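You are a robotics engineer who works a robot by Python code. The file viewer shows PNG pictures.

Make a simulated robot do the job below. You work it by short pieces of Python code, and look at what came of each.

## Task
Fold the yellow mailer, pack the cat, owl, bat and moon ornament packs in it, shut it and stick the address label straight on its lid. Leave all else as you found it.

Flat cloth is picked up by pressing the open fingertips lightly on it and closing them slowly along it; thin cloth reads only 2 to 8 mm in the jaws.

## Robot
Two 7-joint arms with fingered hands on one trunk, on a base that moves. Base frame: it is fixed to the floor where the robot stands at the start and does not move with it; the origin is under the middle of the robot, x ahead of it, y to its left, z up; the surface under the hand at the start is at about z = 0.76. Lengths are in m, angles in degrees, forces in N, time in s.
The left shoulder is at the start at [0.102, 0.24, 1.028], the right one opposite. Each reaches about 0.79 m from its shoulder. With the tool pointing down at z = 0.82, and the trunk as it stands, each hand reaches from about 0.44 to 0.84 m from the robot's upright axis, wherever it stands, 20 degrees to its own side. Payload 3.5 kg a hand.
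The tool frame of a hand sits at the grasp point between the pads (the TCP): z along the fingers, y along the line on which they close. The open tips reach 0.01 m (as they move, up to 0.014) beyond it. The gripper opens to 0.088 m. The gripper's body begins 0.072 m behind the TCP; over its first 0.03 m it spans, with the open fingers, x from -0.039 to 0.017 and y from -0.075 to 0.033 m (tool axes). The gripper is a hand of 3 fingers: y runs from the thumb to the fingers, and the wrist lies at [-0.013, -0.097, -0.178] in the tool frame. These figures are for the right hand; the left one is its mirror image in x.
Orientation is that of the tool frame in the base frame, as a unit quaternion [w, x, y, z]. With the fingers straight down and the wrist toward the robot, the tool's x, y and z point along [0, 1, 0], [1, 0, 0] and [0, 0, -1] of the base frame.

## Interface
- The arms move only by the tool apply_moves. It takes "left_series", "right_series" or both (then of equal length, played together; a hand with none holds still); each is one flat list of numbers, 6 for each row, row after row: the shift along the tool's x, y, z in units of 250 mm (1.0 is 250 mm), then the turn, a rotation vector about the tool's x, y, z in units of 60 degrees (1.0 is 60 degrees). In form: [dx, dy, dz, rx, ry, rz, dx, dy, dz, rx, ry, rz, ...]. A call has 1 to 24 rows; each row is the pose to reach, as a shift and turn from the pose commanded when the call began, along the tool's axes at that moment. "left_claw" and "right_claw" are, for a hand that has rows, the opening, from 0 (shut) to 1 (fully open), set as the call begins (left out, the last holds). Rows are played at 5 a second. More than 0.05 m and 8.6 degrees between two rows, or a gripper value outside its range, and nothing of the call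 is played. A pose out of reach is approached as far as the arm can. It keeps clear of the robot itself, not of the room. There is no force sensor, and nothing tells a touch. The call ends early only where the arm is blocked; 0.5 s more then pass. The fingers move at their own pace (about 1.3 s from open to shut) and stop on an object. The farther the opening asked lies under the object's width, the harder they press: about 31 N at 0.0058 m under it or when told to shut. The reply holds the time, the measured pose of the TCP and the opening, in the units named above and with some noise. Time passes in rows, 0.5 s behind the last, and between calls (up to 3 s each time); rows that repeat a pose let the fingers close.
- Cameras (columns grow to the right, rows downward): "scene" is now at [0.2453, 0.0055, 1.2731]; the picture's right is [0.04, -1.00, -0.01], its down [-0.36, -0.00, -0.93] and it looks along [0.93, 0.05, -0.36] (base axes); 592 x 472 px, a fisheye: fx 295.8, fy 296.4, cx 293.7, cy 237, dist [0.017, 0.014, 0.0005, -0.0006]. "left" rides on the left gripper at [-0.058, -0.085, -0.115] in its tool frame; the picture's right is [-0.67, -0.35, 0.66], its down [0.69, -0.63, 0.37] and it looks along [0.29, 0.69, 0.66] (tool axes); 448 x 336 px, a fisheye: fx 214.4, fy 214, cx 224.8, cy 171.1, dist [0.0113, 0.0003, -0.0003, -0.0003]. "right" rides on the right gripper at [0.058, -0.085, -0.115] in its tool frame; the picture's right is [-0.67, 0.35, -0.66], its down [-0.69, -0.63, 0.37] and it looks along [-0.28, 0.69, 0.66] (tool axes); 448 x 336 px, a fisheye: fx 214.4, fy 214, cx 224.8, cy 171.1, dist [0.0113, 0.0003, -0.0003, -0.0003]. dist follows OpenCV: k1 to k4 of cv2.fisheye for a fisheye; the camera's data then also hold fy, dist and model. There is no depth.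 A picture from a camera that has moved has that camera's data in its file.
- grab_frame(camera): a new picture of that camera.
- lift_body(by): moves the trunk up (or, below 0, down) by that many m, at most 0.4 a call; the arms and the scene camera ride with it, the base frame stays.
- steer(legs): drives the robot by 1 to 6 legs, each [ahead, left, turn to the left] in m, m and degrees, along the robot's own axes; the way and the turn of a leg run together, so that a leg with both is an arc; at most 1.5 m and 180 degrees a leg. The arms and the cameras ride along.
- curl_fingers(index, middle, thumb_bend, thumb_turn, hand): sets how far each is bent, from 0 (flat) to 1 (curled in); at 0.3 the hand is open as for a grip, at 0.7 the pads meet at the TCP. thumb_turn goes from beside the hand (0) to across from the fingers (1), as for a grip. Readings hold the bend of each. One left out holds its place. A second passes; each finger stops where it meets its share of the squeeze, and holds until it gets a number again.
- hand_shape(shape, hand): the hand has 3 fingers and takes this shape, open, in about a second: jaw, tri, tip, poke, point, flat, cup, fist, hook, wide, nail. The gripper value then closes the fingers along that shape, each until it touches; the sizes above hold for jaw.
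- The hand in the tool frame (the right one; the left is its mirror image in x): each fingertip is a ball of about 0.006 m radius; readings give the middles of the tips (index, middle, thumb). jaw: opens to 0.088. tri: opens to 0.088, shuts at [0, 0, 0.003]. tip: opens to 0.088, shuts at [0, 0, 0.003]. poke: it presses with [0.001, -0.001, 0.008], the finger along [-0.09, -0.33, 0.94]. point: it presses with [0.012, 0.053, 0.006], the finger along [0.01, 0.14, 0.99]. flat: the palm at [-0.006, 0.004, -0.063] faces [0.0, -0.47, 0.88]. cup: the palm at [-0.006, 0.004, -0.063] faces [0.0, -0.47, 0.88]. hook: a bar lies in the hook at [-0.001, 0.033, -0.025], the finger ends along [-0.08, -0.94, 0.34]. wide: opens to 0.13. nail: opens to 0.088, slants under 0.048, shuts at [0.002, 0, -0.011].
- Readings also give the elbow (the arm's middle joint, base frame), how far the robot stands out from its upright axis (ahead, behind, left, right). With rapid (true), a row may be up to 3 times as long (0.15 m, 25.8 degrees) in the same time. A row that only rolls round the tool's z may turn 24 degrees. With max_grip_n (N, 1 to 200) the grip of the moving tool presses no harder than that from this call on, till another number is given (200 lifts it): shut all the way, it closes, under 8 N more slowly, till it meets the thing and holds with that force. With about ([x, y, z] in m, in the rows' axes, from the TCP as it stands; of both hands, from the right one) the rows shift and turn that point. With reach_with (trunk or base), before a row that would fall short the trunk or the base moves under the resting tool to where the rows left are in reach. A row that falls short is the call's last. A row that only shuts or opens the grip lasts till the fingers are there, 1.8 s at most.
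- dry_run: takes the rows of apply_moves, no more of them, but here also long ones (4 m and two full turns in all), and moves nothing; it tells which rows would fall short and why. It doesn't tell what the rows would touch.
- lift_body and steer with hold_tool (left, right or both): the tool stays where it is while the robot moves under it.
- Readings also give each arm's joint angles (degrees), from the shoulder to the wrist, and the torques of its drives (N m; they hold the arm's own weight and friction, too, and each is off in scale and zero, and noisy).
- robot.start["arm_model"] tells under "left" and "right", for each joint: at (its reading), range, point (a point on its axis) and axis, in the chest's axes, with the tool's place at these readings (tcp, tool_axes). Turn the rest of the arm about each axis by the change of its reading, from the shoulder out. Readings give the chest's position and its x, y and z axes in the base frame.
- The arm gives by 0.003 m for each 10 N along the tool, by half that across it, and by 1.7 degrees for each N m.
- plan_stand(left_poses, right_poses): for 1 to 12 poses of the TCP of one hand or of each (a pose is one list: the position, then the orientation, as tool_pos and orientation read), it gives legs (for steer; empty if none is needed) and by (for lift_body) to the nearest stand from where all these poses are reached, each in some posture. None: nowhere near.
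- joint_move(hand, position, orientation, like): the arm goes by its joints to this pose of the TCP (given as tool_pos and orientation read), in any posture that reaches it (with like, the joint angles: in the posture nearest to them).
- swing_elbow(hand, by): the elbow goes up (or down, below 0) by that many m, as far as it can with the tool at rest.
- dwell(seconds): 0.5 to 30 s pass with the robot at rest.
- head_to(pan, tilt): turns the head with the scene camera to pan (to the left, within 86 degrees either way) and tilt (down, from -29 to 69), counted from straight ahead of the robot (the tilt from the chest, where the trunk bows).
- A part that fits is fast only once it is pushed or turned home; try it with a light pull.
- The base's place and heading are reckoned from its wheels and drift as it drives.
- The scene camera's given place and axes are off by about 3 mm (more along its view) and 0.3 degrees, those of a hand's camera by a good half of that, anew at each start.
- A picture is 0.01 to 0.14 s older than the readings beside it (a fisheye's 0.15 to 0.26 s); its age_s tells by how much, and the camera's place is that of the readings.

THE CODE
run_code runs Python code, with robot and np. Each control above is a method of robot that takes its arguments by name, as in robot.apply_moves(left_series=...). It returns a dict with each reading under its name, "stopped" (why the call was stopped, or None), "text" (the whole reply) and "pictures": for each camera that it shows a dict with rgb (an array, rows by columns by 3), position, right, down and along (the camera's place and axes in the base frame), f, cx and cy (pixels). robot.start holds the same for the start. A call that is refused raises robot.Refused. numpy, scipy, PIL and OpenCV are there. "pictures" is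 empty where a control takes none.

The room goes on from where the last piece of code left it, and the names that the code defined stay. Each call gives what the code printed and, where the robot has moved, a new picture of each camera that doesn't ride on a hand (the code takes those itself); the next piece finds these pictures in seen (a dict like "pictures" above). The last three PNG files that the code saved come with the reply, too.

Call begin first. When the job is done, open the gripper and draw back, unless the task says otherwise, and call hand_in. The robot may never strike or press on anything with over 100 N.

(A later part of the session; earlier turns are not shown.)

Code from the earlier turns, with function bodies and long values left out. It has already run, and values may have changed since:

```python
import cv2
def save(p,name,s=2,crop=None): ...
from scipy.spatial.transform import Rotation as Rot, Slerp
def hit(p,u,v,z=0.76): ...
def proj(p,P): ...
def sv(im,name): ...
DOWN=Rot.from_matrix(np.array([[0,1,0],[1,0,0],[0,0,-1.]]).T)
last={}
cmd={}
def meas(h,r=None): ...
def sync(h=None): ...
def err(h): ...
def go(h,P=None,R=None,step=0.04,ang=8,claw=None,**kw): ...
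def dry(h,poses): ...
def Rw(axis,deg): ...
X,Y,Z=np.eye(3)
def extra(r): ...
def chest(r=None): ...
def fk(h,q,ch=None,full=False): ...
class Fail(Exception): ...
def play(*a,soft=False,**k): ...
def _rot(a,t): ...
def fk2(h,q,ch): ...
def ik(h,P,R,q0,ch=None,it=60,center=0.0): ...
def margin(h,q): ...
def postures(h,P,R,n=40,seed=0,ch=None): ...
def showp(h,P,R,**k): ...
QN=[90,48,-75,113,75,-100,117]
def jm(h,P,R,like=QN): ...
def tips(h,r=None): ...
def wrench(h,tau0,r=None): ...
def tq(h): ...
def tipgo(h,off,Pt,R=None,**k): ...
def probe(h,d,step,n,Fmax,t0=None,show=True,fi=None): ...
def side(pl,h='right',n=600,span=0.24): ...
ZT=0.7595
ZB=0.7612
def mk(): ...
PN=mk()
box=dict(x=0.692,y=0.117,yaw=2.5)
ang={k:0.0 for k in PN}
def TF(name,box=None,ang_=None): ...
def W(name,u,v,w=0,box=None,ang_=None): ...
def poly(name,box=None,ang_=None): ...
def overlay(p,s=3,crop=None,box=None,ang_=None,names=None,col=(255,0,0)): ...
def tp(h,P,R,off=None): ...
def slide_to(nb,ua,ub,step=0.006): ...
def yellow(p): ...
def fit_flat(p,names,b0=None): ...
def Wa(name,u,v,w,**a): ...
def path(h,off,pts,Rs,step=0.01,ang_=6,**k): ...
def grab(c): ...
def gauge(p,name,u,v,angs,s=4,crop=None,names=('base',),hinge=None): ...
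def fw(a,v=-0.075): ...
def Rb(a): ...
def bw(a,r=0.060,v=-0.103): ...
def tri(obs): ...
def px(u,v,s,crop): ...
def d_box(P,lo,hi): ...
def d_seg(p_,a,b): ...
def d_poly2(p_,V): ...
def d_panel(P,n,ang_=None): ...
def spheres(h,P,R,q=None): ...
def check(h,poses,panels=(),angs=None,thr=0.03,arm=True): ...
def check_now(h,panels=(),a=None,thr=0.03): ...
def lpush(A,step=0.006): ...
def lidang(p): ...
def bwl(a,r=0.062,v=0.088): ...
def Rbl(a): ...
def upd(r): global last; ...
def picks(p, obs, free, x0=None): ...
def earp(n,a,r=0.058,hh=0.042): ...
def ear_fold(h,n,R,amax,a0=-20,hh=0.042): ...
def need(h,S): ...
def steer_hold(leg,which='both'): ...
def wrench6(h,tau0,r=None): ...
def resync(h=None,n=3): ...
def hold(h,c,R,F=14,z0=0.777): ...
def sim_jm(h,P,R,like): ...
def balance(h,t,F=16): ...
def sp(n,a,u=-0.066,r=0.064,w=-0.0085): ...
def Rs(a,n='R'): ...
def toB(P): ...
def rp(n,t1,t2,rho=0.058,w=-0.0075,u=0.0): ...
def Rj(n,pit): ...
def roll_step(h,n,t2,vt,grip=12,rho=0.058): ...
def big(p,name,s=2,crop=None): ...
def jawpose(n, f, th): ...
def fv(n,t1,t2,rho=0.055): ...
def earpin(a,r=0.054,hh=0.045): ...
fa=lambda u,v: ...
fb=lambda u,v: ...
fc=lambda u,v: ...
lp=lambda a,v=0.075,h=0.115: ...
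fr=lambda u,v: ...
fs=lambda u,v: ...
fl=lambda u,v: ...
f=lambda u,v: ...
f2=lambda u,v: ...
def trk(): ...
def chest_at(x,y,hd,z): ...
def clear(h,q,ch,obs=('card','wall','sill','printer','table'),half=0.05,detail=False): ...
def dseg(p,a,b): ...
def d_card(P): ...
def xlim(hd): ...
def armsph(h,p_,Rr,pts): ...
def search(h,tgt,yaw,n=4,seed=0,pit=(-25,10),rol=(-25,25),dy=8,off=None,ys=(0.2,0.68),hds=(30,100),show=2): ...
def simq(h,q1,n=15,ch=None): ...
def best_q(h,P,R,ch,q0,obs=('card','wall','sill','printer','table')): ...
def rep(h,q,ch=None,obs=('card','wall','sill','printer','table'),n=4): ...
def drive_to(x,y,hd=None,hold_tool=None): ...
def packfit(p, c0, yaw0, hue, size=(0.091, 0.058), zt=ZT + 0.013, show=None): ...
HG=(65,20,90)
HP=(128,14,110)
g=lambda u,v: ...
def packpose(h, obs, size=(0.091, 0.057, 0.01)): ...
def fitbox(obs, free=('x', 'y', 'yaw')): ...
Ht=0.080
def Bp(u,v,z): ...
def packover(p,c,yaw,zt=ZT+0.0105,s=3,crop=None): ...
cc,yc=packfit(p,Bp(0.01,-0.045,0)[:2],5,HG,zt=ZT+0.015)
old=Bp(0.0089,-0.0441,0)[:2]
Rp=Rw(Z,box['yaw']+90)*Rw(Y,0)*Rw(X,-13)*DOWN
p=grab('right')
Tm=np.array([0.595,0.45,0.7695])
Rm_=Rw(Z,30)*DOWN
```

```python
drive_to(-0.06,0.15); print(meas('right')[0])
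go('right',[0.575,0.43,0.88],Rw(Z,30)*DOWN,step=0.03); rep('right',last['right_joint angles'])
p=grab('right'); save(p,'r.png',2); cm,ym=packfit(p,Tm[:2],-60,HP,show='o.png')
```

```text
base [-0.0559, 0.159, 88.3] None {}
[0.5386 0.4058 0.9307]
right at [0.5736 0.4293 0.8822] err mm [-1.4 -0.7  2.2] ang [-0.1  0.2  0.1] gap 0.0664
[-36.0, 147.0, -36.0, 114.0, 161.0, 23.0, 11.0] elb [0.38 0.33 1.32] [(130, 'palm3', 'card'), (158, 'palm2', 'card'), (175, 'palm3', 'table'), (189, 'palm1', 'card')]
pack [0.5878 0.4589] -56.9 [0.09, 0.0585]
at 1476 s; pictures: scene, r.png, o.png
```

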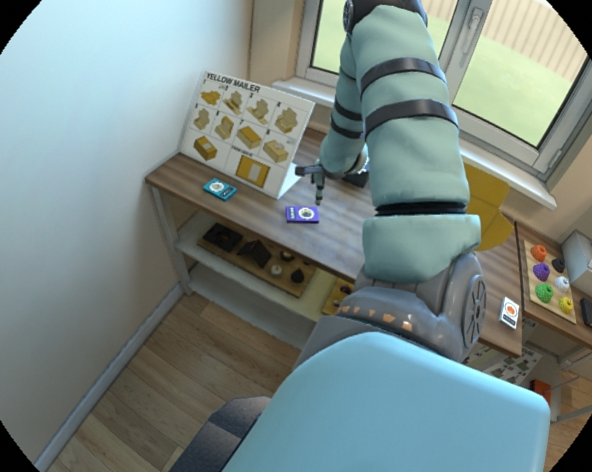

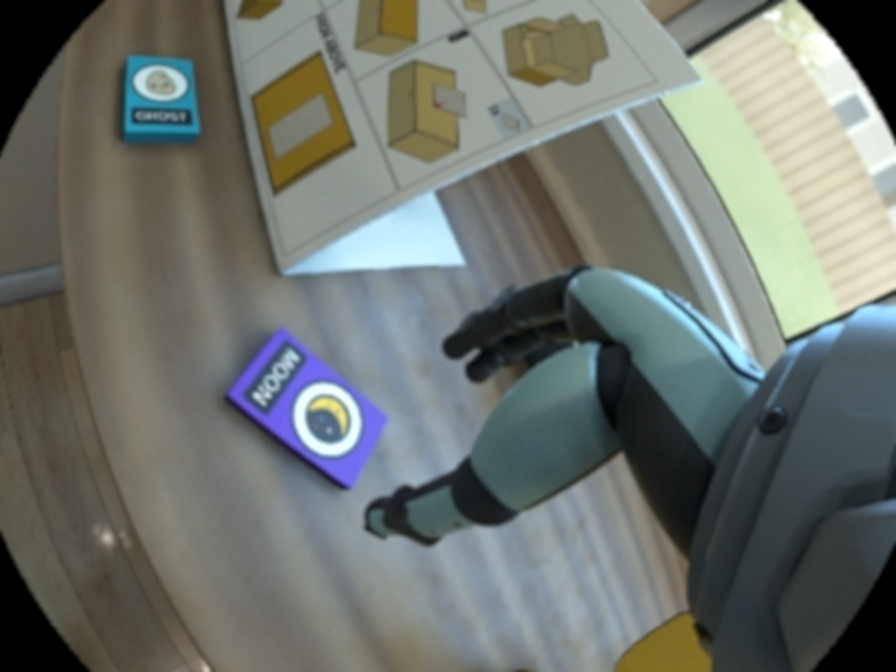

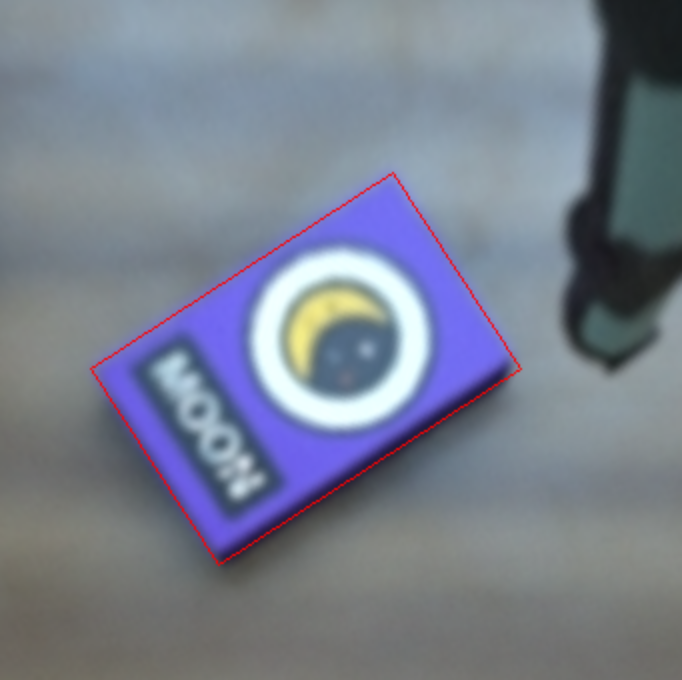

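```python
Ro=Rw(Z,33)*Rw(X,-2)*DOWN
need('right',[(np.array([0.5895,0.460,z]),Ro) for z in (0.85,0.81,0.77)])
go('right',[0.5895,0.460,0.80],Ro,step=0.02,claw=0.8); rep('right',last['right_joint angles'])
p=grab('right'); sv(packover(p,[0.5895,0.460],-57,s=4,crop=(90,120,290,320)),'o.png')
```

```text
right hand would fall short: row 3 (row 3: joint 1, 2, 5 at its end (1 is at the shoulder); short by 0.028 m and 0.0 degrees; another posture of the arm reaches the last pose; with reach_with the robot looks for a place from which the rows are in reach)
right fingertips at the last pose, as now bent (base frame): [[0.619, 0.484, 0.766], [0.626, 0.471, 0.767], [0.556, 0.436, 0.767]]
Traceback (most recent call last):
  File "code231", line 2, in <module>
    need('right',[(np.array([0.5895,0.460,z]),Ro) for z in (0.85,0.81,0.77)])
    ~~~~^^^^^^^^^^^^^^^^^^^^^^^^^^^^^^^^^^^^^^^^^^^^^^^^^^^^^^^^^^^^^^^^^^^^^
  File "code73", line 3, in need
    if not t.startswith('every row'): print(t); raise Fail('dry')
                                                ^^^^^^^^^^^^^^^^^
Fail: dry
at 1478 s; pictures: scene
```

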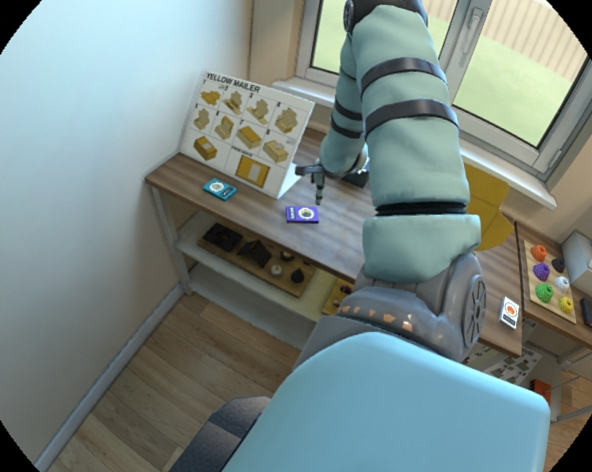

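```python
go('right',[0.5895,0.460,0.875],Ro,step=0.02,claw=0.8); print(last['right_joint angles'])
r=upd(robot.lift_body(by=-0.08)); print(r['stopped'],r['chest position']); sync('right'); sync('left'); print(meas('right')[0],meas('left')[0]); rep('right',last['right_joint angles'])
need('right',[(np.array([0.5895,0.460,z]),Ro) for z in (0.79,0.765)])
go('right',[0.5895,0.460,0.792],Ro,step=0.02)
p=grab('right'); sv(packover(p,[0.5895,0.460],-57,s=4,crop=(90,120,290,320)),'o.png')
```

```text
right at [0.5904 0.4581 0.8761] err mm [ 0.9 -1.9  1.1] ang [-0.2  0.3  0.1] gap 0.0708
[-42.3, 147.0, -29.0, 105.9, 163.1, 17.4, 11.6]
None [-0.0526, 0.2057, 1.0576]
[0.5901 0.4576 0.7974] [-0.5308  0.2694  0.4642]
[-28.0, 147.0, -41.0, 112.0, 150.0, 22.0, 20.0] elb [0.38 0.37 1.23] [(70, 'palm3', 'card'), (91, 'palm3', 'table'), (97, 'palm2', 'card'), (106, 'palm2', 'table')]
right at [0.5896 0.4611 0.791 ] err mm [ 0.1  1.1 -1. ] ang [-0.  -0.3  0.1] gap 0.0708
at 1483 s; pictures: scene, o.png
```

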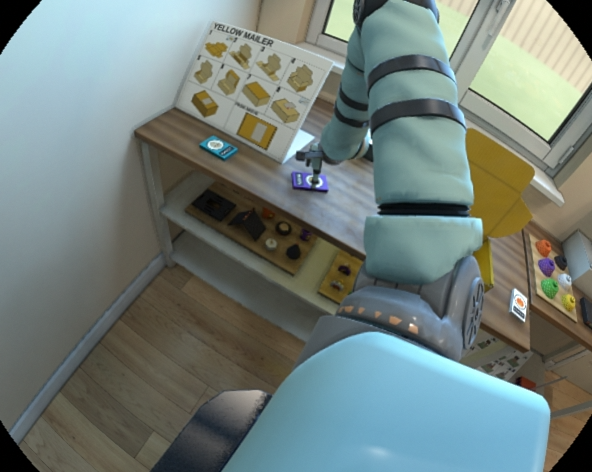

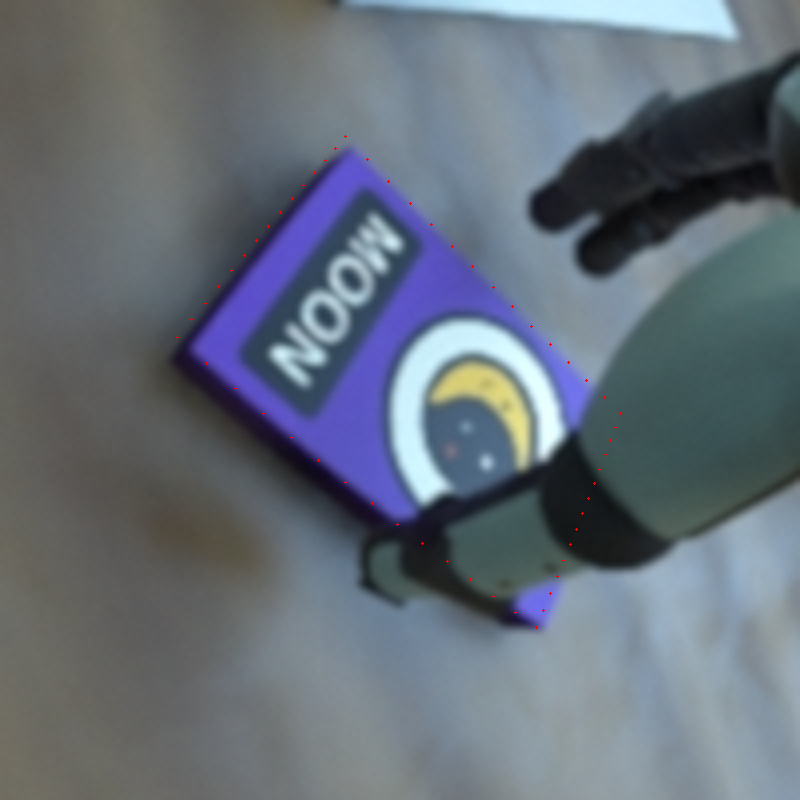

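```python
go('right',[0.590,0.459,0.777],Ro,step=0.012)
probe('right',[0,0,-1],0.002,5,4); print(tips('right').round(4))
go('right',cmd['right'][0]+[0,0,0.0005],verbose=False)
play(R=[cmd['right']]*5,rc=0.5,max_grip_n=14)
go('right',cmd['right'][0]+[0,0,0.024],step=0.005)
p=grab('right'); save(p,'r.png',2); print(last['right_finger_gap'],last['right_fingertips'])
```

```text
right at [0.5912 0.4601 0.773 ] err mm [ 1.2  1.1 -4. ] ang [ 0.  -0.2  0.1] gap 0.0708
cmd [0.59  0.459 0.775] meas [0.5906 0.4588 0.7714] F [-2.2 -1.1  3. ] 
cmd [0.59  0.459 0.773] meas [0.5905 0.4593 0.7696] F [ 0.5  0.3 -1.7] 
cmd [0.59  0.459 0.771] meas [0.5899 0.46   0.7699] F [-0.3  0.2  2.2] 
cmd [0.59  0.459 0.769] meas [0.5895 0.4599 0.7694] F [ 0.9 -1.5  6.7] 
[[0.6213 0.4864 0.7659]
 [0.6291 0.4751 0.7671]
 [0.5557 0.437  0.7663]]
right at [0.5883 0.4603 0.7699] err mm [-1.7  1.3  0.4] ang [ 0.1 -0.3  0.1] gap 0.0503
right at [0.588  0.4591 0.7906] err mm [-2.   0.1 -2.9] ang [ 0.  -0.2  0.1] gap 0.0495
0.0495 [[0.0047, 0.0304, 0.0041], [-0.0096, 0.0315, 0.0033], [0.0, -0.031, 0.0022]]
at 1493 s; pictures: scene, r.png
```

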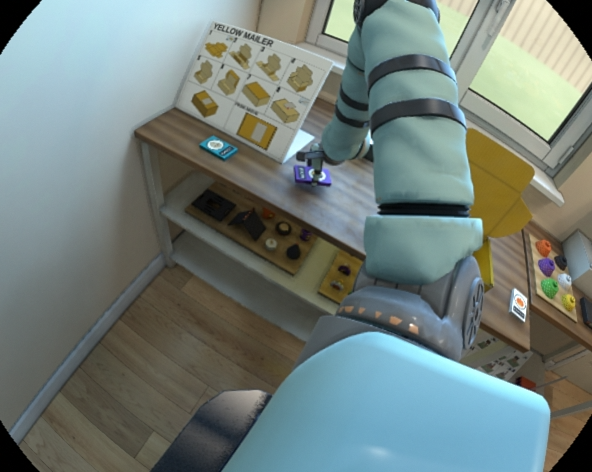

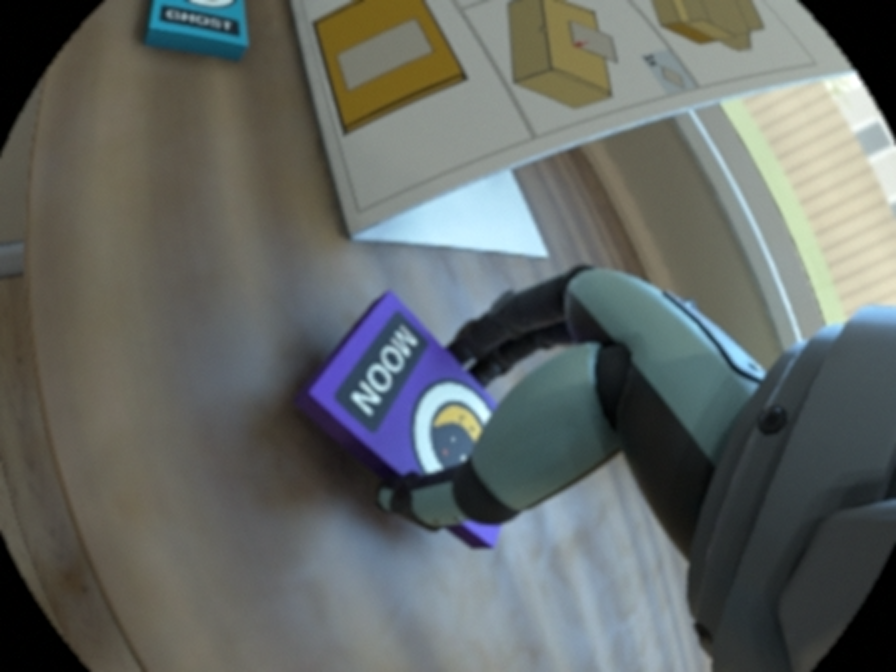

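```python
r=upd(robot.lift_body(by=0.10)); print(r['stopped'],r['chest position']); sync('right'); sync('left'); print(meas('right')[0])
go('right',[0.57,0.47,0.92],Rw(Z,60)*Rw(X,-2)*DOWN,step=0.02,ang=6); rep('right',last['right_joint angles'])
p=grab('right'); save(p,'r.png',2)
def rect(p,O,ex,ey,w,h,res=0.0005):
    a,b=np.meshgrid(np.arange(int(w/res)),np.arange(int(h/res))); P=np.array(O)+a[...,None]*res*np.array(ex)+b[...,None]*res*np.array(ey)
    uv=proj(p,P.reshape(-1,3)).reshape(*a.shape,2).astype(np.float32); return cv2.remap(p['rgb'],uv[...,0],uv[...,1],cv2.INTER_CUBIC)
ey=np.array([-0.146,0,-0.265]); ey/=np.linalg.norm(ey); ex=np.array([-0.05,-1,0]); ex/=np.linalg.norm(ex)
sv(rect(p,[0.785,0.97,1.025],ex,ey,0.45,0.32,0.0004),'o.png')
```

```text
None [-0.0548, 0.1723, 1.1413]
[0.5897 0.4602 0.8661]
right at [0.5695 0.4711 0.9205] err mm [-0.5  1.1  0.5] ang [-0.1 -0.   0.1] gap 0.0502
[-2.0, 135.0, -50.0, 109.0, 133.0, 5.0, 5.0] elb [0.42 0.24 1.33] [(134, 'palm3', 'card'), (157, 'palm2', 'card'), (185, 'palm1', 'card'), (188, 'flange', 'card')]
at 1499 s; pictures: scene, r.png, o.png
```

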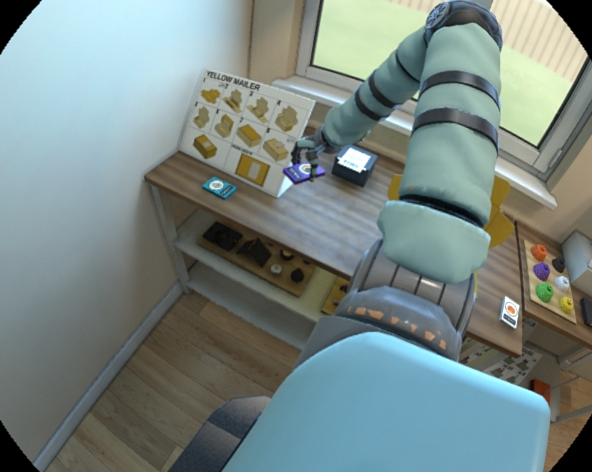

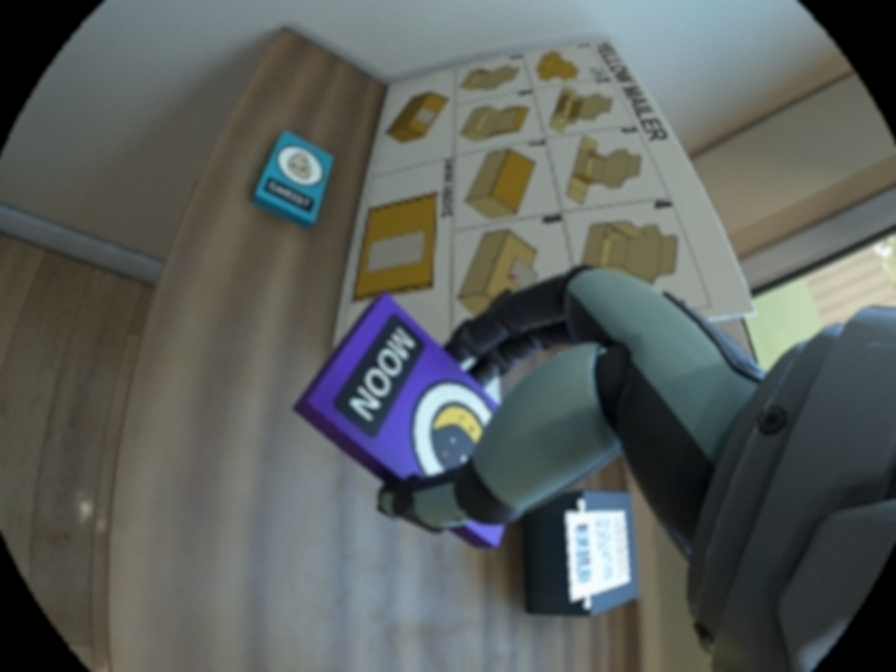

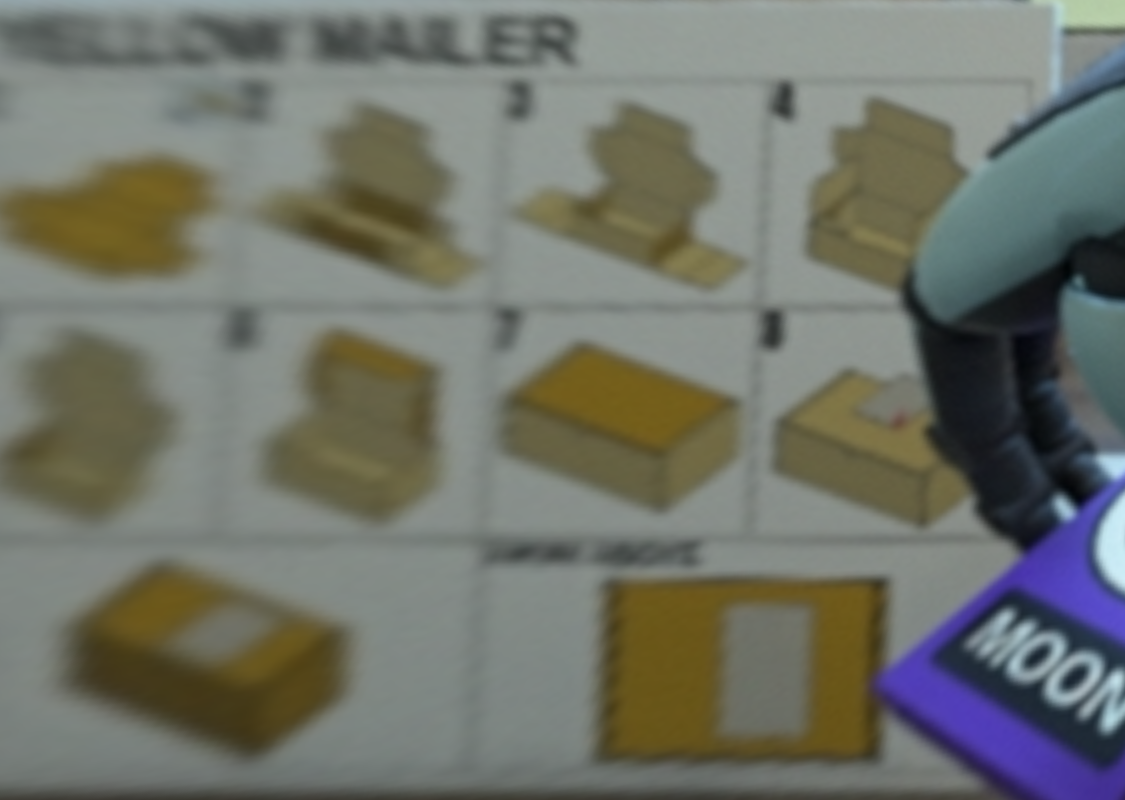

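```python
go('right',[0.545,0.42,0.92],Rw(Z,90)*Rw(X,-2)*DOWN,step=0.02,ang=6); rep('right',last['right_joint angles'])
assert last['right_finger_gap']>0.046
drive_to(-0.03,-0.22); print(meas('right')[0],last['right_finger_gap'])
p=grab('right'); sv(overlay(p,2,names=['base','front','back','inL','inR']),'o.png')
```

```text
right at [0.5441 0.4182 0.9228] err mm [-0.9 -1.8  2.8] ang [-0.1 -0.3  0.1] gap 0.0494
[81.0, 137.0, -112.0, 111.0, 139.0, -26.0, -37.0] elb [0.44 0.1  1.26] [(182, 'palm3', 'card'), (200, 'palm2', 'card'), (216, 'palm3', 'table'), (221, 'flange', 'card')]
base [-0.0291, -0.2281, 87.6] None {}
[0.5674 0.0246 0.9218] 0.0488
at 1505 s; pictures: scene, o.png
```

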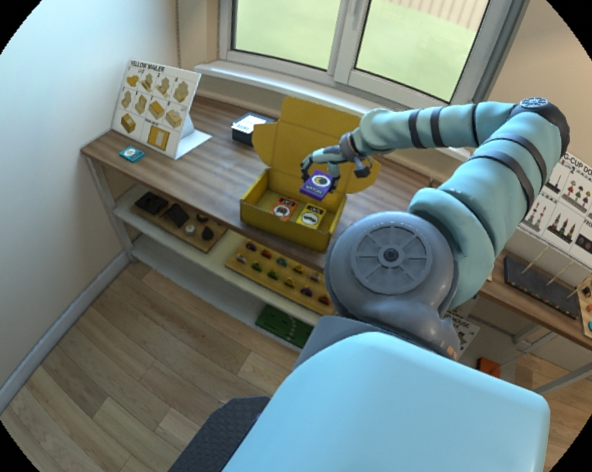

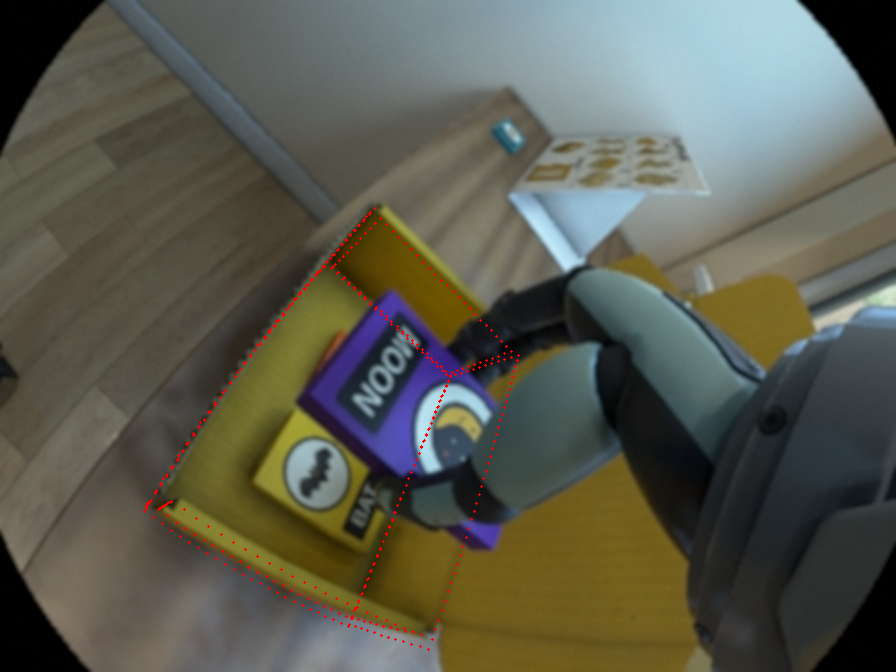

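```python
b=fitbox([(p,(-0.079,0.120,Ht),f2(380,203)),(p,(-0.079,-0.120,Ht),f2(153,506)),(p,(0.079,-0.120,Ht),f2(434,638))]); box.update(b)
Rp=Rw(Z,box['yaw']+90)*Rw(X,-2)*DOWN
go('right',Bp(0.005,0.034,0.90),Rp,step=0.02); print(last['right_joint angles'])
need('right',[(Bp(0.008,0.034,z),Rp) for z in (0.85,0.8,0.775)])
go('right',Bp(0.008,0.034,0.81),Rp,step=0.02); print(last['right_joint angles'])
p=grab('right'); sv(overlay(p,2,names=['base','front','back','inL','inR']),'o.png')
```

```text
[0.5834 0.0811 5.9097] 3.2
right at [0.5854 0.119  0.9009] err mm [0.5 3.6 0.9] ang [-0.2 -0.2  0.1] gap 0.0487
[88.9, 118.4, -117.8, 94.1, 149.2, -29.0, -44.0]
right hand would fall short: row 1, 2, 3 (row 1: joint 3, 5 at its end (1 is at the shoulder); short by 0.007 m and 0.0 degrees; another posture of the arm reaches the last pose; with reach_with the robot looks for a place from which the rows are in reach)
right fingertips at the last pose, as now bent (base frame): [[0.58, 0.148, 0.772], [0.595, 0.149, 0.773], [0.591, 0.087, 0.772]]
Traceback (most recent call last):
  File "code236", line 4, in <module>
    need('right',[(Bp(0.008,0.034,z),Rp) for z in (0.85,0.8,0.775)])
    ~~~~^^^^^^^^^^^^^^^^^^^^^^^^^^^^^^^^^^^^^^^^^^^^^^^^^^^^^^^^^^^^
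  File "code73", line 3, in need
    if not t.startswith('every row'): print(t); raise Fail('dry')
                                                ^^^^^^^^^^^^^^^^^
Fail: dry
at 1509 s; pictures: scene
```

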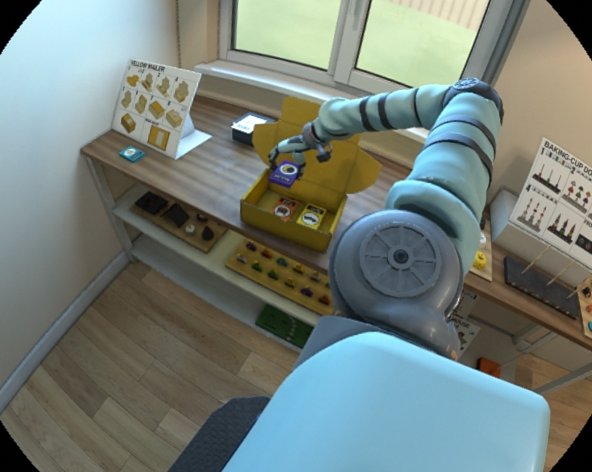

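```python
go('right',Bp(0.008,0.034,0.90),Rp,step=0.02,verbose=False)
r=upd(robot.lift_body(by=-0.09)); print(r['stopped'],r['chest position']); sync('right'); sync('left'); print(meas('right')[0],toB(meas('right')[0])); rep('right',last['right_joint angles'],n=1)
print(dry('right',[(Bp(0.008,0.034,z),Rp) for z in (0.8,0.79,0.778)])['text'])
p=grab('right'); sv(overlay(p,2,names=['base','front','back','inL','inR']),'o.png')
```

```text
None [-0.0309, -0.174, 1.0429]
[0.5877 0.1175 0.8112] [0.00801856 0.03576242 0.05      ]
[84.0, 128.0, -109.0, 99.0, 158.0, -30.0, -52.0] elb [ 0.48 -0.19  1.15] [(107, 'palm3', 'table')]
every row is in reach
right fingertips at the last pose, as now bent (base frame): [[0.579, 0.146, 0.773], [0.593, 0.148, 0.774], [0.591, 0.085, 0.774]]
at 1514 s; pictures: scene, o.png
```

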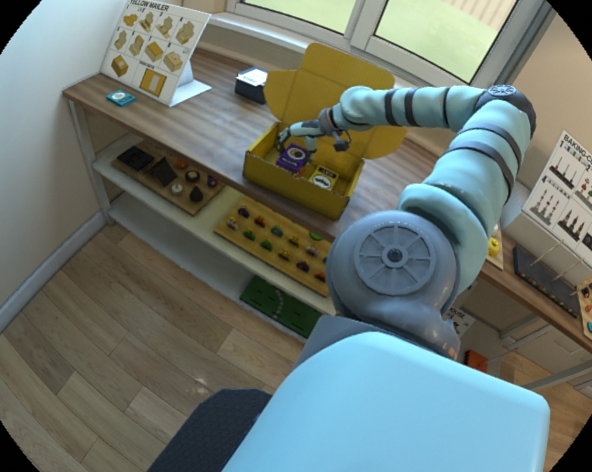

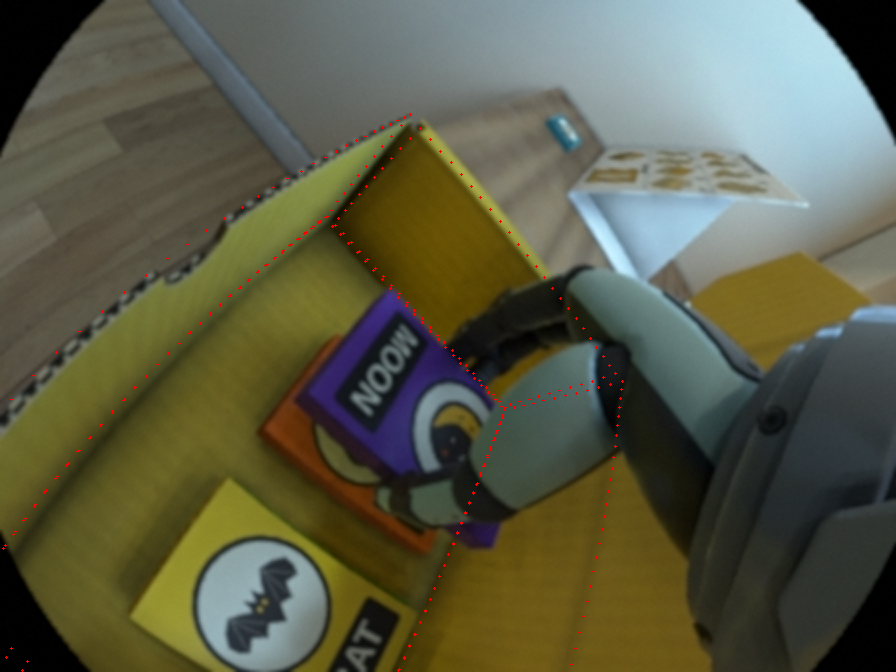

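```python
for uv in ((268,428),(338,335),(432,543)): print(toB(hit(p,*f2(*uv),ZT+0.0135)).round(4))
print('bat',toB(hit(p,*f2(232,480),ZT+0.0235)).round(4))
go('right',Bp(0.009,0.035,0.792),Rp,step=0.012)
probe('right',[0,0,-1],0.0025,4,4)
p=grab('right'); save(p,'r.png',2)
```

```text
[-0.0308  0.0082  0.0118]
[-0.0319  0.0615  0.0118]
[0.0565 0.0136 0.0118]
bat [-0.0317 -0.018   0.0218]
right at [0.5883 0.1156 0.7914] err mm [-0.5 -1.2 -0.6] ang [-0.1 -0.1  0.2] gap 0.0488
cmd [0.5888 0.1168 0.7895] meas [0.5885 0.1163 0.788 ] F [-1.3 -3.9  4.3]
at 1518 s; pictures: scene, r.png
```

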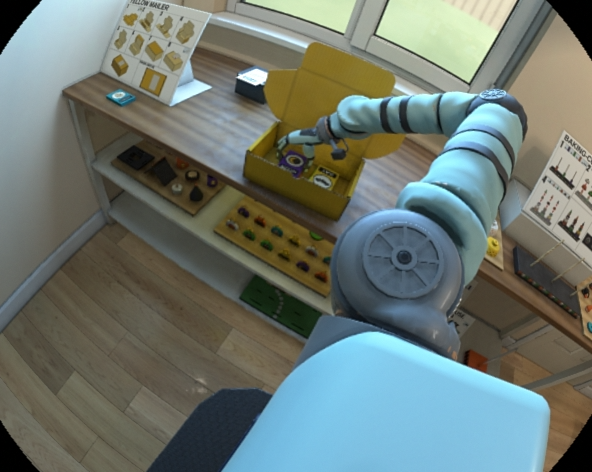

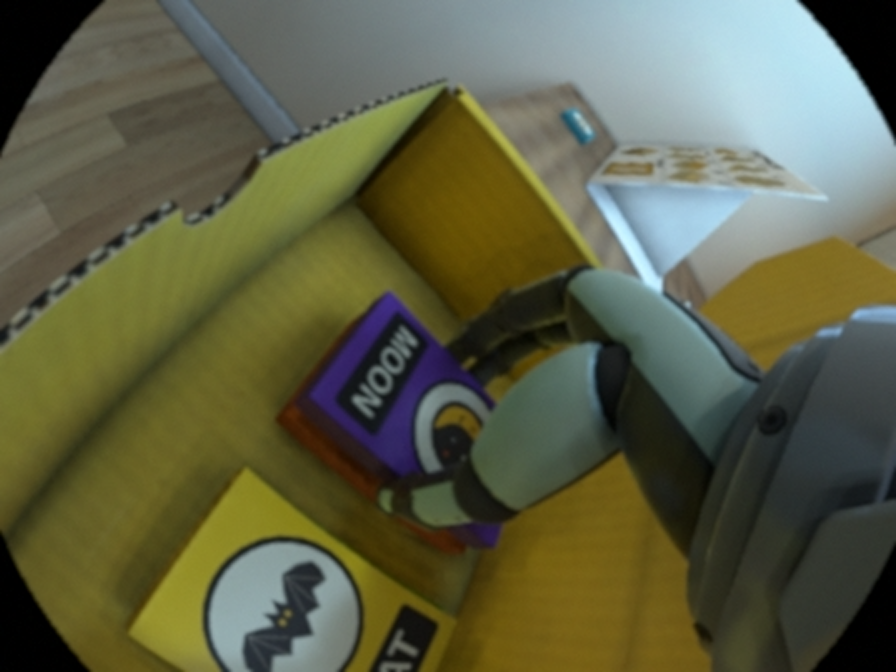

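```python
probe('right',[0,0,-1],0.002,4,6)
play(R=[cmd['right']]*3,rc=0.74)
go('right',cmd['right'][0]+[0,0,0.03],step=0.01)
r=upd(robot.lift_body(by=0.12)); print(r['stopped'],r['chest position']); sync('right'); sync('left'); print(meas('right')[0])
p=grab('right'); sv(overlay(p,2,names=['base','front','back','inL','inR']),'o.png')
```

```text
cmd [0.5888 0.1168 0.7875] meas [0.5886 0.1171 0.7858] F [ 0.6  0.9 -0.4] 
cmd [0.5888 0.1168 0.7855] meas [0.5897 0.1169 0.7846] F [0.4 0.7 0.1] 
cmd [0.5888 0.1168 0.7835] meas [0.5887 0.1161 0.7832] F [ 0.5 -0.2  4.5] 
cmd [0.5888 0.1168 0.7815] meas [0.5885 0.1157 0.7828] F [0.7 1.9 7. ] 
right at [0.5872 0.1163 0.7813] err mm [-1.6 -0.5 -0.2] ang [-0.2  0.2  0.2] gap 0.0654
right at [0.5895 0.1178 0.8093] err mm [ 0.7  1.  -2.2] ang [-0.2  0.2  0.2] gap 0.0654
None [-0.0316, -0.2244, 1.1722]
[0.5885 0.1157 0.9302]
at 1527 s; pictures: scene, o.png
```

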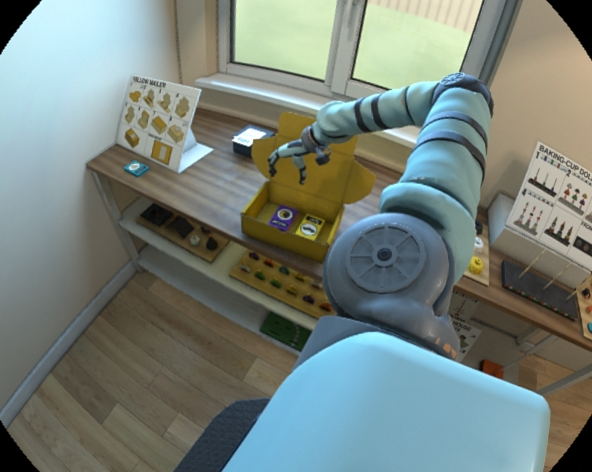

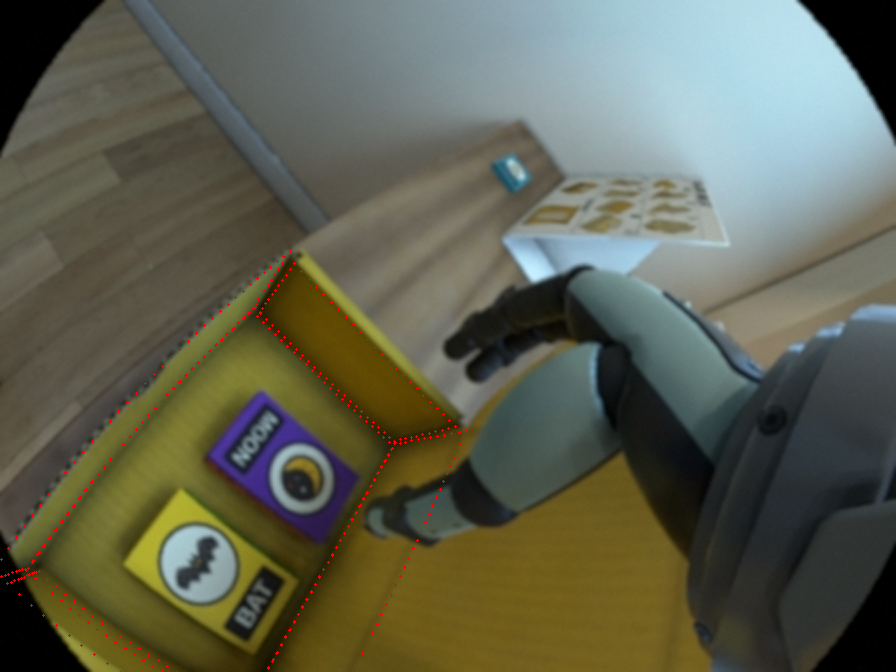

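```python
for k in ('lid','tuck','dfL','dfR','back','front'): print(k,PN[k][:3],np.round(PN[k][3],4).tolist())
print(QN)
r=upd(robot.lift_body(by=0.17)); print(r['stopped'],r['chest position']); sync('right'); sync('left'); print(meas('right')[0])
drive_to(-0.15,-0.1); print(meas('right')[0],last['stands out'])
drive_to(-0.15,0.08,0); print(meas('right')[0],meas('left')[0],last['stands out'])
upd(robot.head_to(pan=0,tilt=35))
```

```text
lid ('back', (0.1547, 0), (0, -1)) [[0.1547, -0.1095], [0.1547, 0.1095], [0.3047, 0.1095], [0.3047, -0.1095]]
tuck ('lid', (0.30469999999999997, 0), (0, -1)) [[0.3047, -0.107], [0.3047, 0.107], [0.3647, 0.105], [0.3777, 0.09], [0.3777, -0.09], [0.3647, -0.105]]
dfL ('lid', (0, 0.1095), (1, 0)) [[0.1557, 0.1095], [0.1627, 0.13], [0.1847, 0.158], [0.2197, 0.179], [0.2747, 0.179], [0.2977, 0.1095]]
dfR ('lid', (0, -0.1095), (-1, 0)) [[0.1557, -0.1095], [0.1627, -0.13], [0.1847, -0.158], [0.2197, -0.179], [0.2747, -0.179], [0.2977, -0.1095]]
back ('base', (0.0772, 0), (0, -1)) [[0.0772, -0.1178], [0.0772, 0.1178], [0.1547, 0.1178], [0.1547, -0.1178]]
front ('base', (-0.0772, 0), (0, 1)) [[-0.0772, -0.1178], [-0.0772, 0.1178], [-0.1547, 0.1178], [-0.1547, -0.1178]]
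[90, 48, -75, 113, 75, -100, 117]
None [-0.0344, -0.258, 1.3442]
[0.5881 0.1152 1.0998]
base [-0.1534, -0.1027, 87.7] None {}
[0.4717 0.2412 1.1006] [0.43, 0.265, 0.491, 0.692]
base [-0.1485, 0.089, 0.7] None {}
[ 0.2291 -0.5148  1.1012] [-0.0614  0.5662  0.7397] [0.433, 0.263, 0.493, 0.688]
at 1541 s; pictures: scene
```

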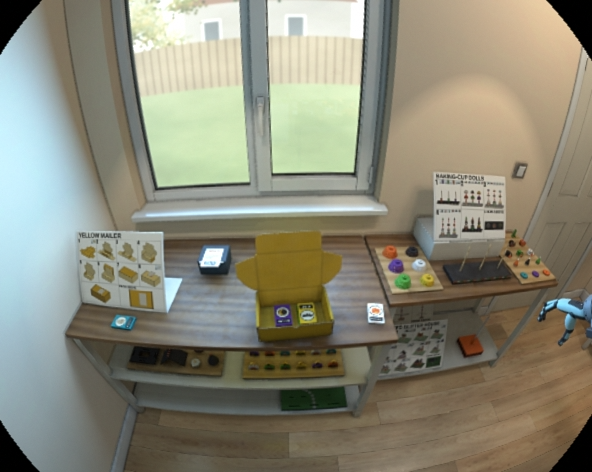

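```python
ang['back']=85; ang['lid']=-4
def lidP(s,v,w,al):  # al: lid's lean forward from upright (deg), box frame -> world
    a=np.radians(al); uh=0.0772+0.0775*np.cos(np.radians(ang['back'])); zh=ZB+0.0775*np.sin(np.radians(ang['back']))
    return Bp(uh-s*np.sin(a)-w*np.cos(a),v,zh+s*np.cos(a)-w*np.sin(a))
def flapP(h,th,al,s=0.095,r=0.052):
    sg=1 if h=='left' else -1; t=np.radians(th); return lidP(s,sg*(0.1095+r*np.cos(t)),r*np.sin(t),al)
def flapR(h,thh,tau,al=0):
    sg=1 if h=='left' else -1
    R0=Rw(X,-sg*(90-tau))*DOWN    # tau: pointing down by tau
    return Rw(Z,box['yaw'])*Rw(Y,-al)*Rw(Z,sg*thh)*R0
print(flapR('left',0,0).as_matrix().round(2)); print(flapR('left',70,20).as_matrix().round(2))
def tuckP(ph,al,r=0.055,v=0): t=np.radians(ph); return lidP(0.15+r*np.cos(t),v,r*np.sin(t),al)
def tuckR(a): return Rw(Z,box['yaw'])*Rw(Y,-a)*DOWN
def track(h,poses,q0,ch):
    q=np.array(q0,float)
    for P,R in poses:
        q,e,pts=ik(h,P,R,q,ch,center=0.1); print('  ',q.round().astype(int),'%.3f'%e,'elb',pts[3].round(2),'wr',pts[5].round(2))
for bx,cz in ((-0.04,1.10),(-0.12,1.08)):
    ch=chest_at(bx,0.04,5,cz); print(bx,cz)
    for h in ('left','right'):
        track(h,[(flapP(h,t,a),flapR(h,th,20)) for t,th,a in ((0,10,-8),(45,35,-5),(97,72,0),(97,72,45))],[60,50,-50,100,60,-30,10],ch)
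    track('right',[(tuckP(t,a),tuckR(th)) for t,th,a in ((0,5,-8),(45,40,0),(95,80,5))],[75,60,-50,110,110,-80,10],ch)
```

```text
[[-0.    0.99  0.1 ]
 [ 0.    0.1  -0.99]
 [-1.   -0.   -0.  ]]
[[-0.33  0.24  0.91]
 [ 0.08  0.97 -0.23]
 [-0.94  0.   -0.34]]
-0.04 1.1
   [ 61  45 -38  66 111 -29  41] 0.000 elb [0.24 0.45 0.98] wr [0.52 0.39 0.98]
   [ 43  27 -15  96  29 -53 112] 0.000 elb [0.19 0.4  0.88] wr [0.44 0.3  0.99]
   [ 42  -9 -11  94 -28 -79 142] 0.000 elb [0.18 0.22 0.85] wr [0.42 0.13 0.98]
   [ 28 -10 -17  99 -37 -73 146] 0.000 elb [0.11 0.22 0.82] wr [0.37 0.12 0.92]
   [ 61  43 -33  60 119 -37  32] 0.000 elb [ 0.31 -0.32  0.98] wr [ 0.59 -0.23  0.98]
   [ 43  32 -15  95  35 -48 108] 0.000 elb [ 0.25 -0.3   0.89] wr [ 0.49 -0.16  0.99]
   [ 41  -6  -9  97 -24 -77 137] 0.000 elb [ 0.21 -0.12  0.84] wr [0.43 0.   0.98]
   [ 26  -8 -14 102 -33 -69 140] 0.000 elb [ 0.14 -0.13  0.81] wr [ 0.38 -0.    0.92]
   [109  15 -60  28  80 -80  60] 0.000 elb [ 0.35 -0.09  1.15] wr [0.59 0.07 1.21]
   [ 90  35 -66  94  37 -91 109] 0.000 elb [ 0.37 -0.22  1.08] wr [0.44 0.05 1.1 ]
   [ 68  27 -70  89 -31 -92 130] 0.000 elb [ 0.33 -0.22  0.95] wr [0.41 0.05 0.91]
-0.12 1.08
   [ 80  28 -23  24 120 -47  18] 0.000 elb [0.24 0.36 1.01] wr [0.52 0.39 0.98]
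   [ 58  29 -20  77  32 -44 110] 0.000 elb [0.18 0.39 0.91] wr [0.44 0.3  0.99]
   [ 58  -7  -4  75 -29 -74 145] 0.000 elb [0.17 0.22 0.87] wr [0.42 0.13 0.98]
   [ 44 -10  -9  84 -36 -70 146] 0.000 elb [0.11 0.21 0.83] wr [0.37 0.12 0.92]
   [ 79  31 -22  24 125 -52  16] 0.017 elb [ 0.3  -0.2   1.04] wr [ 0.58 -0.23  0.98]
   [ 59  37 -25  75  41 -37 106] 0.000 elb [ 0.24 -0.29  0.93] wr [ 0.49 -0.16  0.99]
   [ 56  -2  -4  80 -22 -72 139] 0.000 elb [ 0.2  -0.12  0.86] wr [0.43 0.   0.98]
   [ 41  -6  -6  89 -30 -66 138] 0.000 elb [ 0.13 -0.12  0.82] wr [ 0.38 -0.    0.92]
   [114  10 -65   9  84 -68  44] 0.059 elb [ 0.29 -0.1   1.14] wr [0.53 0.04 1.18]
   [ 89 -23  55  80 -30 -48  -3] 0.172 elb [0.21 0.01 1.  ] wr [ 0.46 -0.05  1.13]
   [ 53 -23  16  72  -1  16 -36] 0.006 elb [ 0.14 -0.03  0.87] wr [0.41 0.05 0.91]
at 1541 s; pictures: none, as the robot has not moved
```

```python
def jq(h,q):
    p_,R_,pts,_=fk2(h,np.array(q,float),chest()); print('to',p_.round(3)); jm(h,p_,Rot.from_matrix(R_),q)
print(last['right_joint angles'],last['left_joint angles'])
qR=[70,55,-50,105,80,-70,60]
simq('right',qR); simq('left',[23,50,-28,93,58,-45,30])
for h in ('left','right'): print(fk2(h,np.array(qR,float),chest())[0])
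```

```text
[36.8, 107.5, -72.1, 86.0, 152.8, -30.8, -42.4] [-40.8, 25.4, 0.0, 81.5, -3.7, -0.4, 4.4]
worst (np.float64(0.316883148665594), 'tipF', 'tuck', np.float64(0.79)) dev 0.074
worst (np.float64(0.18412081615779702), 'tipF', 'table', np.float64(0.64)) dev 0.079
[0.38484825 0.19023451 1.2700794 ]
[ 0.38766508 -0.00415727  1.26954426]
at 1541 s; pictures: none, as the robot has not moved
```

```python
qq=[62,50,-45,105,70,-65,50]
simq('right',qq); print(fk2('right',np.array(qq,float),chest())[0],fk2('right',np.array(qq,float),chest())[1].round(2))
qq=[55,55,-30,95,85,-55,40]
simq('right',qq); print(fk2('right',np.array(qq,float),chest())[0],fk2('right',np.array(qq,float),chest())[1].round(2))
jq('right',qq)
jq('left',[23,50,-28,93,58,-45,30])
jq('left',qq)
print(meas('left')[0],meas('right')[0],last['chest position'])
```

```text
worst (np.float64(0.30116706867416587), 'tipF', 'tuck', np.float64(0.86)) dev 0.082
[0.39751043 0.00936702 1.24634384] [[-0.57  0.76  0.31]
 [ 0.82  0.53  0.21]
 [-0.    0.37 -0.93]]
worst (np.float64(0.31821758553805163), 'tipF', 'tuck', np.float64(0.79)) dev 0.072
[ 0.43902645 -0.07264483  1.30029433] [[-0.47  0.84  0.29]
 [ 0.83  0.29  0.48]
 [ 0.31  0.46 -0.83]]
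to [ 0.439 -0.073  1.3  ]
right at [ 0.4384 -0.0709  1.3017] err mm [-0.6  1.7  1.4] ang [-0.   0.1  0.1] gap 0.0654
[55.4, 57.0, -31.4, 96.7, 85.2, -53.8, 41.3] [0.0989, -0.355, 1.291]
to [0.382 0.375 1.017]
left at [0.382  0.3734 1.0146] err mm [ 0.1 -1.4 -2. ] ang [0.1 0.2 0. ] gap 0.0819
[22.4, 50.8, -28.2, 95.0, 56.7, -45.5, 32.1] [-0.0135, 0.5464, 1.174]
to [0.438 0.261 1.3  ]
left at [0.438  0.2606 1.3009] err mm [-0.3 -0.7  0.6] ang [-0.1 -0.   0.4] gap 0.0819
[55.0, 55.6, -30.2, 96.3, 84.1, -55.0, 41.7] [0.087, 0.5332, 1.2896]
[0.438  0.2606 1.3009] [ 0.4386 -0.0722  1.3002] [-0.174, 0.0873, 1.3454]
at 1549 s; pictures: scene
```

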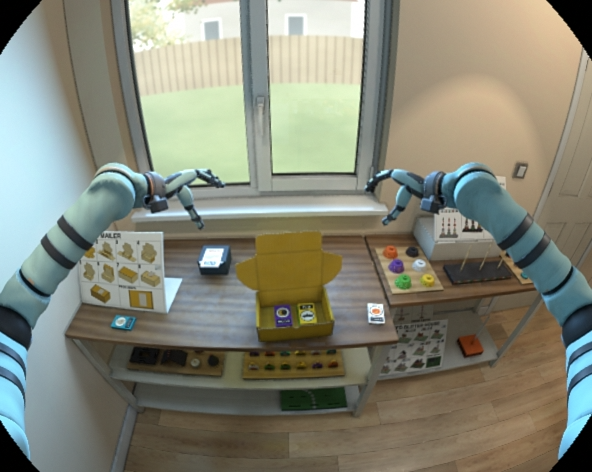

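```python
drive_to(-0.05,0.025,5)
r=upd(robot.lift_body(by=-0.21)); print(r['stopped'],r['chest position']); sync('right'); sync('left'); print(meas('left')[0],meas('right')[0])
upd(robot.head_to(pan=0,tilt=40))
ps=grab('scene'); c=(190,110,410,350); sv(overlay(ps,4,c,names=['front','lid','tuck','dfL','dfR','stL','stR']),'o.png')
pl=grab('left'); pr=grab('right'); sv(np.hstack([overlay(q_,2,names=['lid','tuck','dfL','dfR']) for q_ in (pl,pr)]),'h.png')
```

```text
base [-0.0473, 0.0213, 5.2] None {}
None [-0.0263, 0.0232, 1.1333]
[0.524  0.2412 1.092 ] [ 0.5501 -0.091   1.0926]
at 1559 s; pictures: scene, o.png, h.png
```

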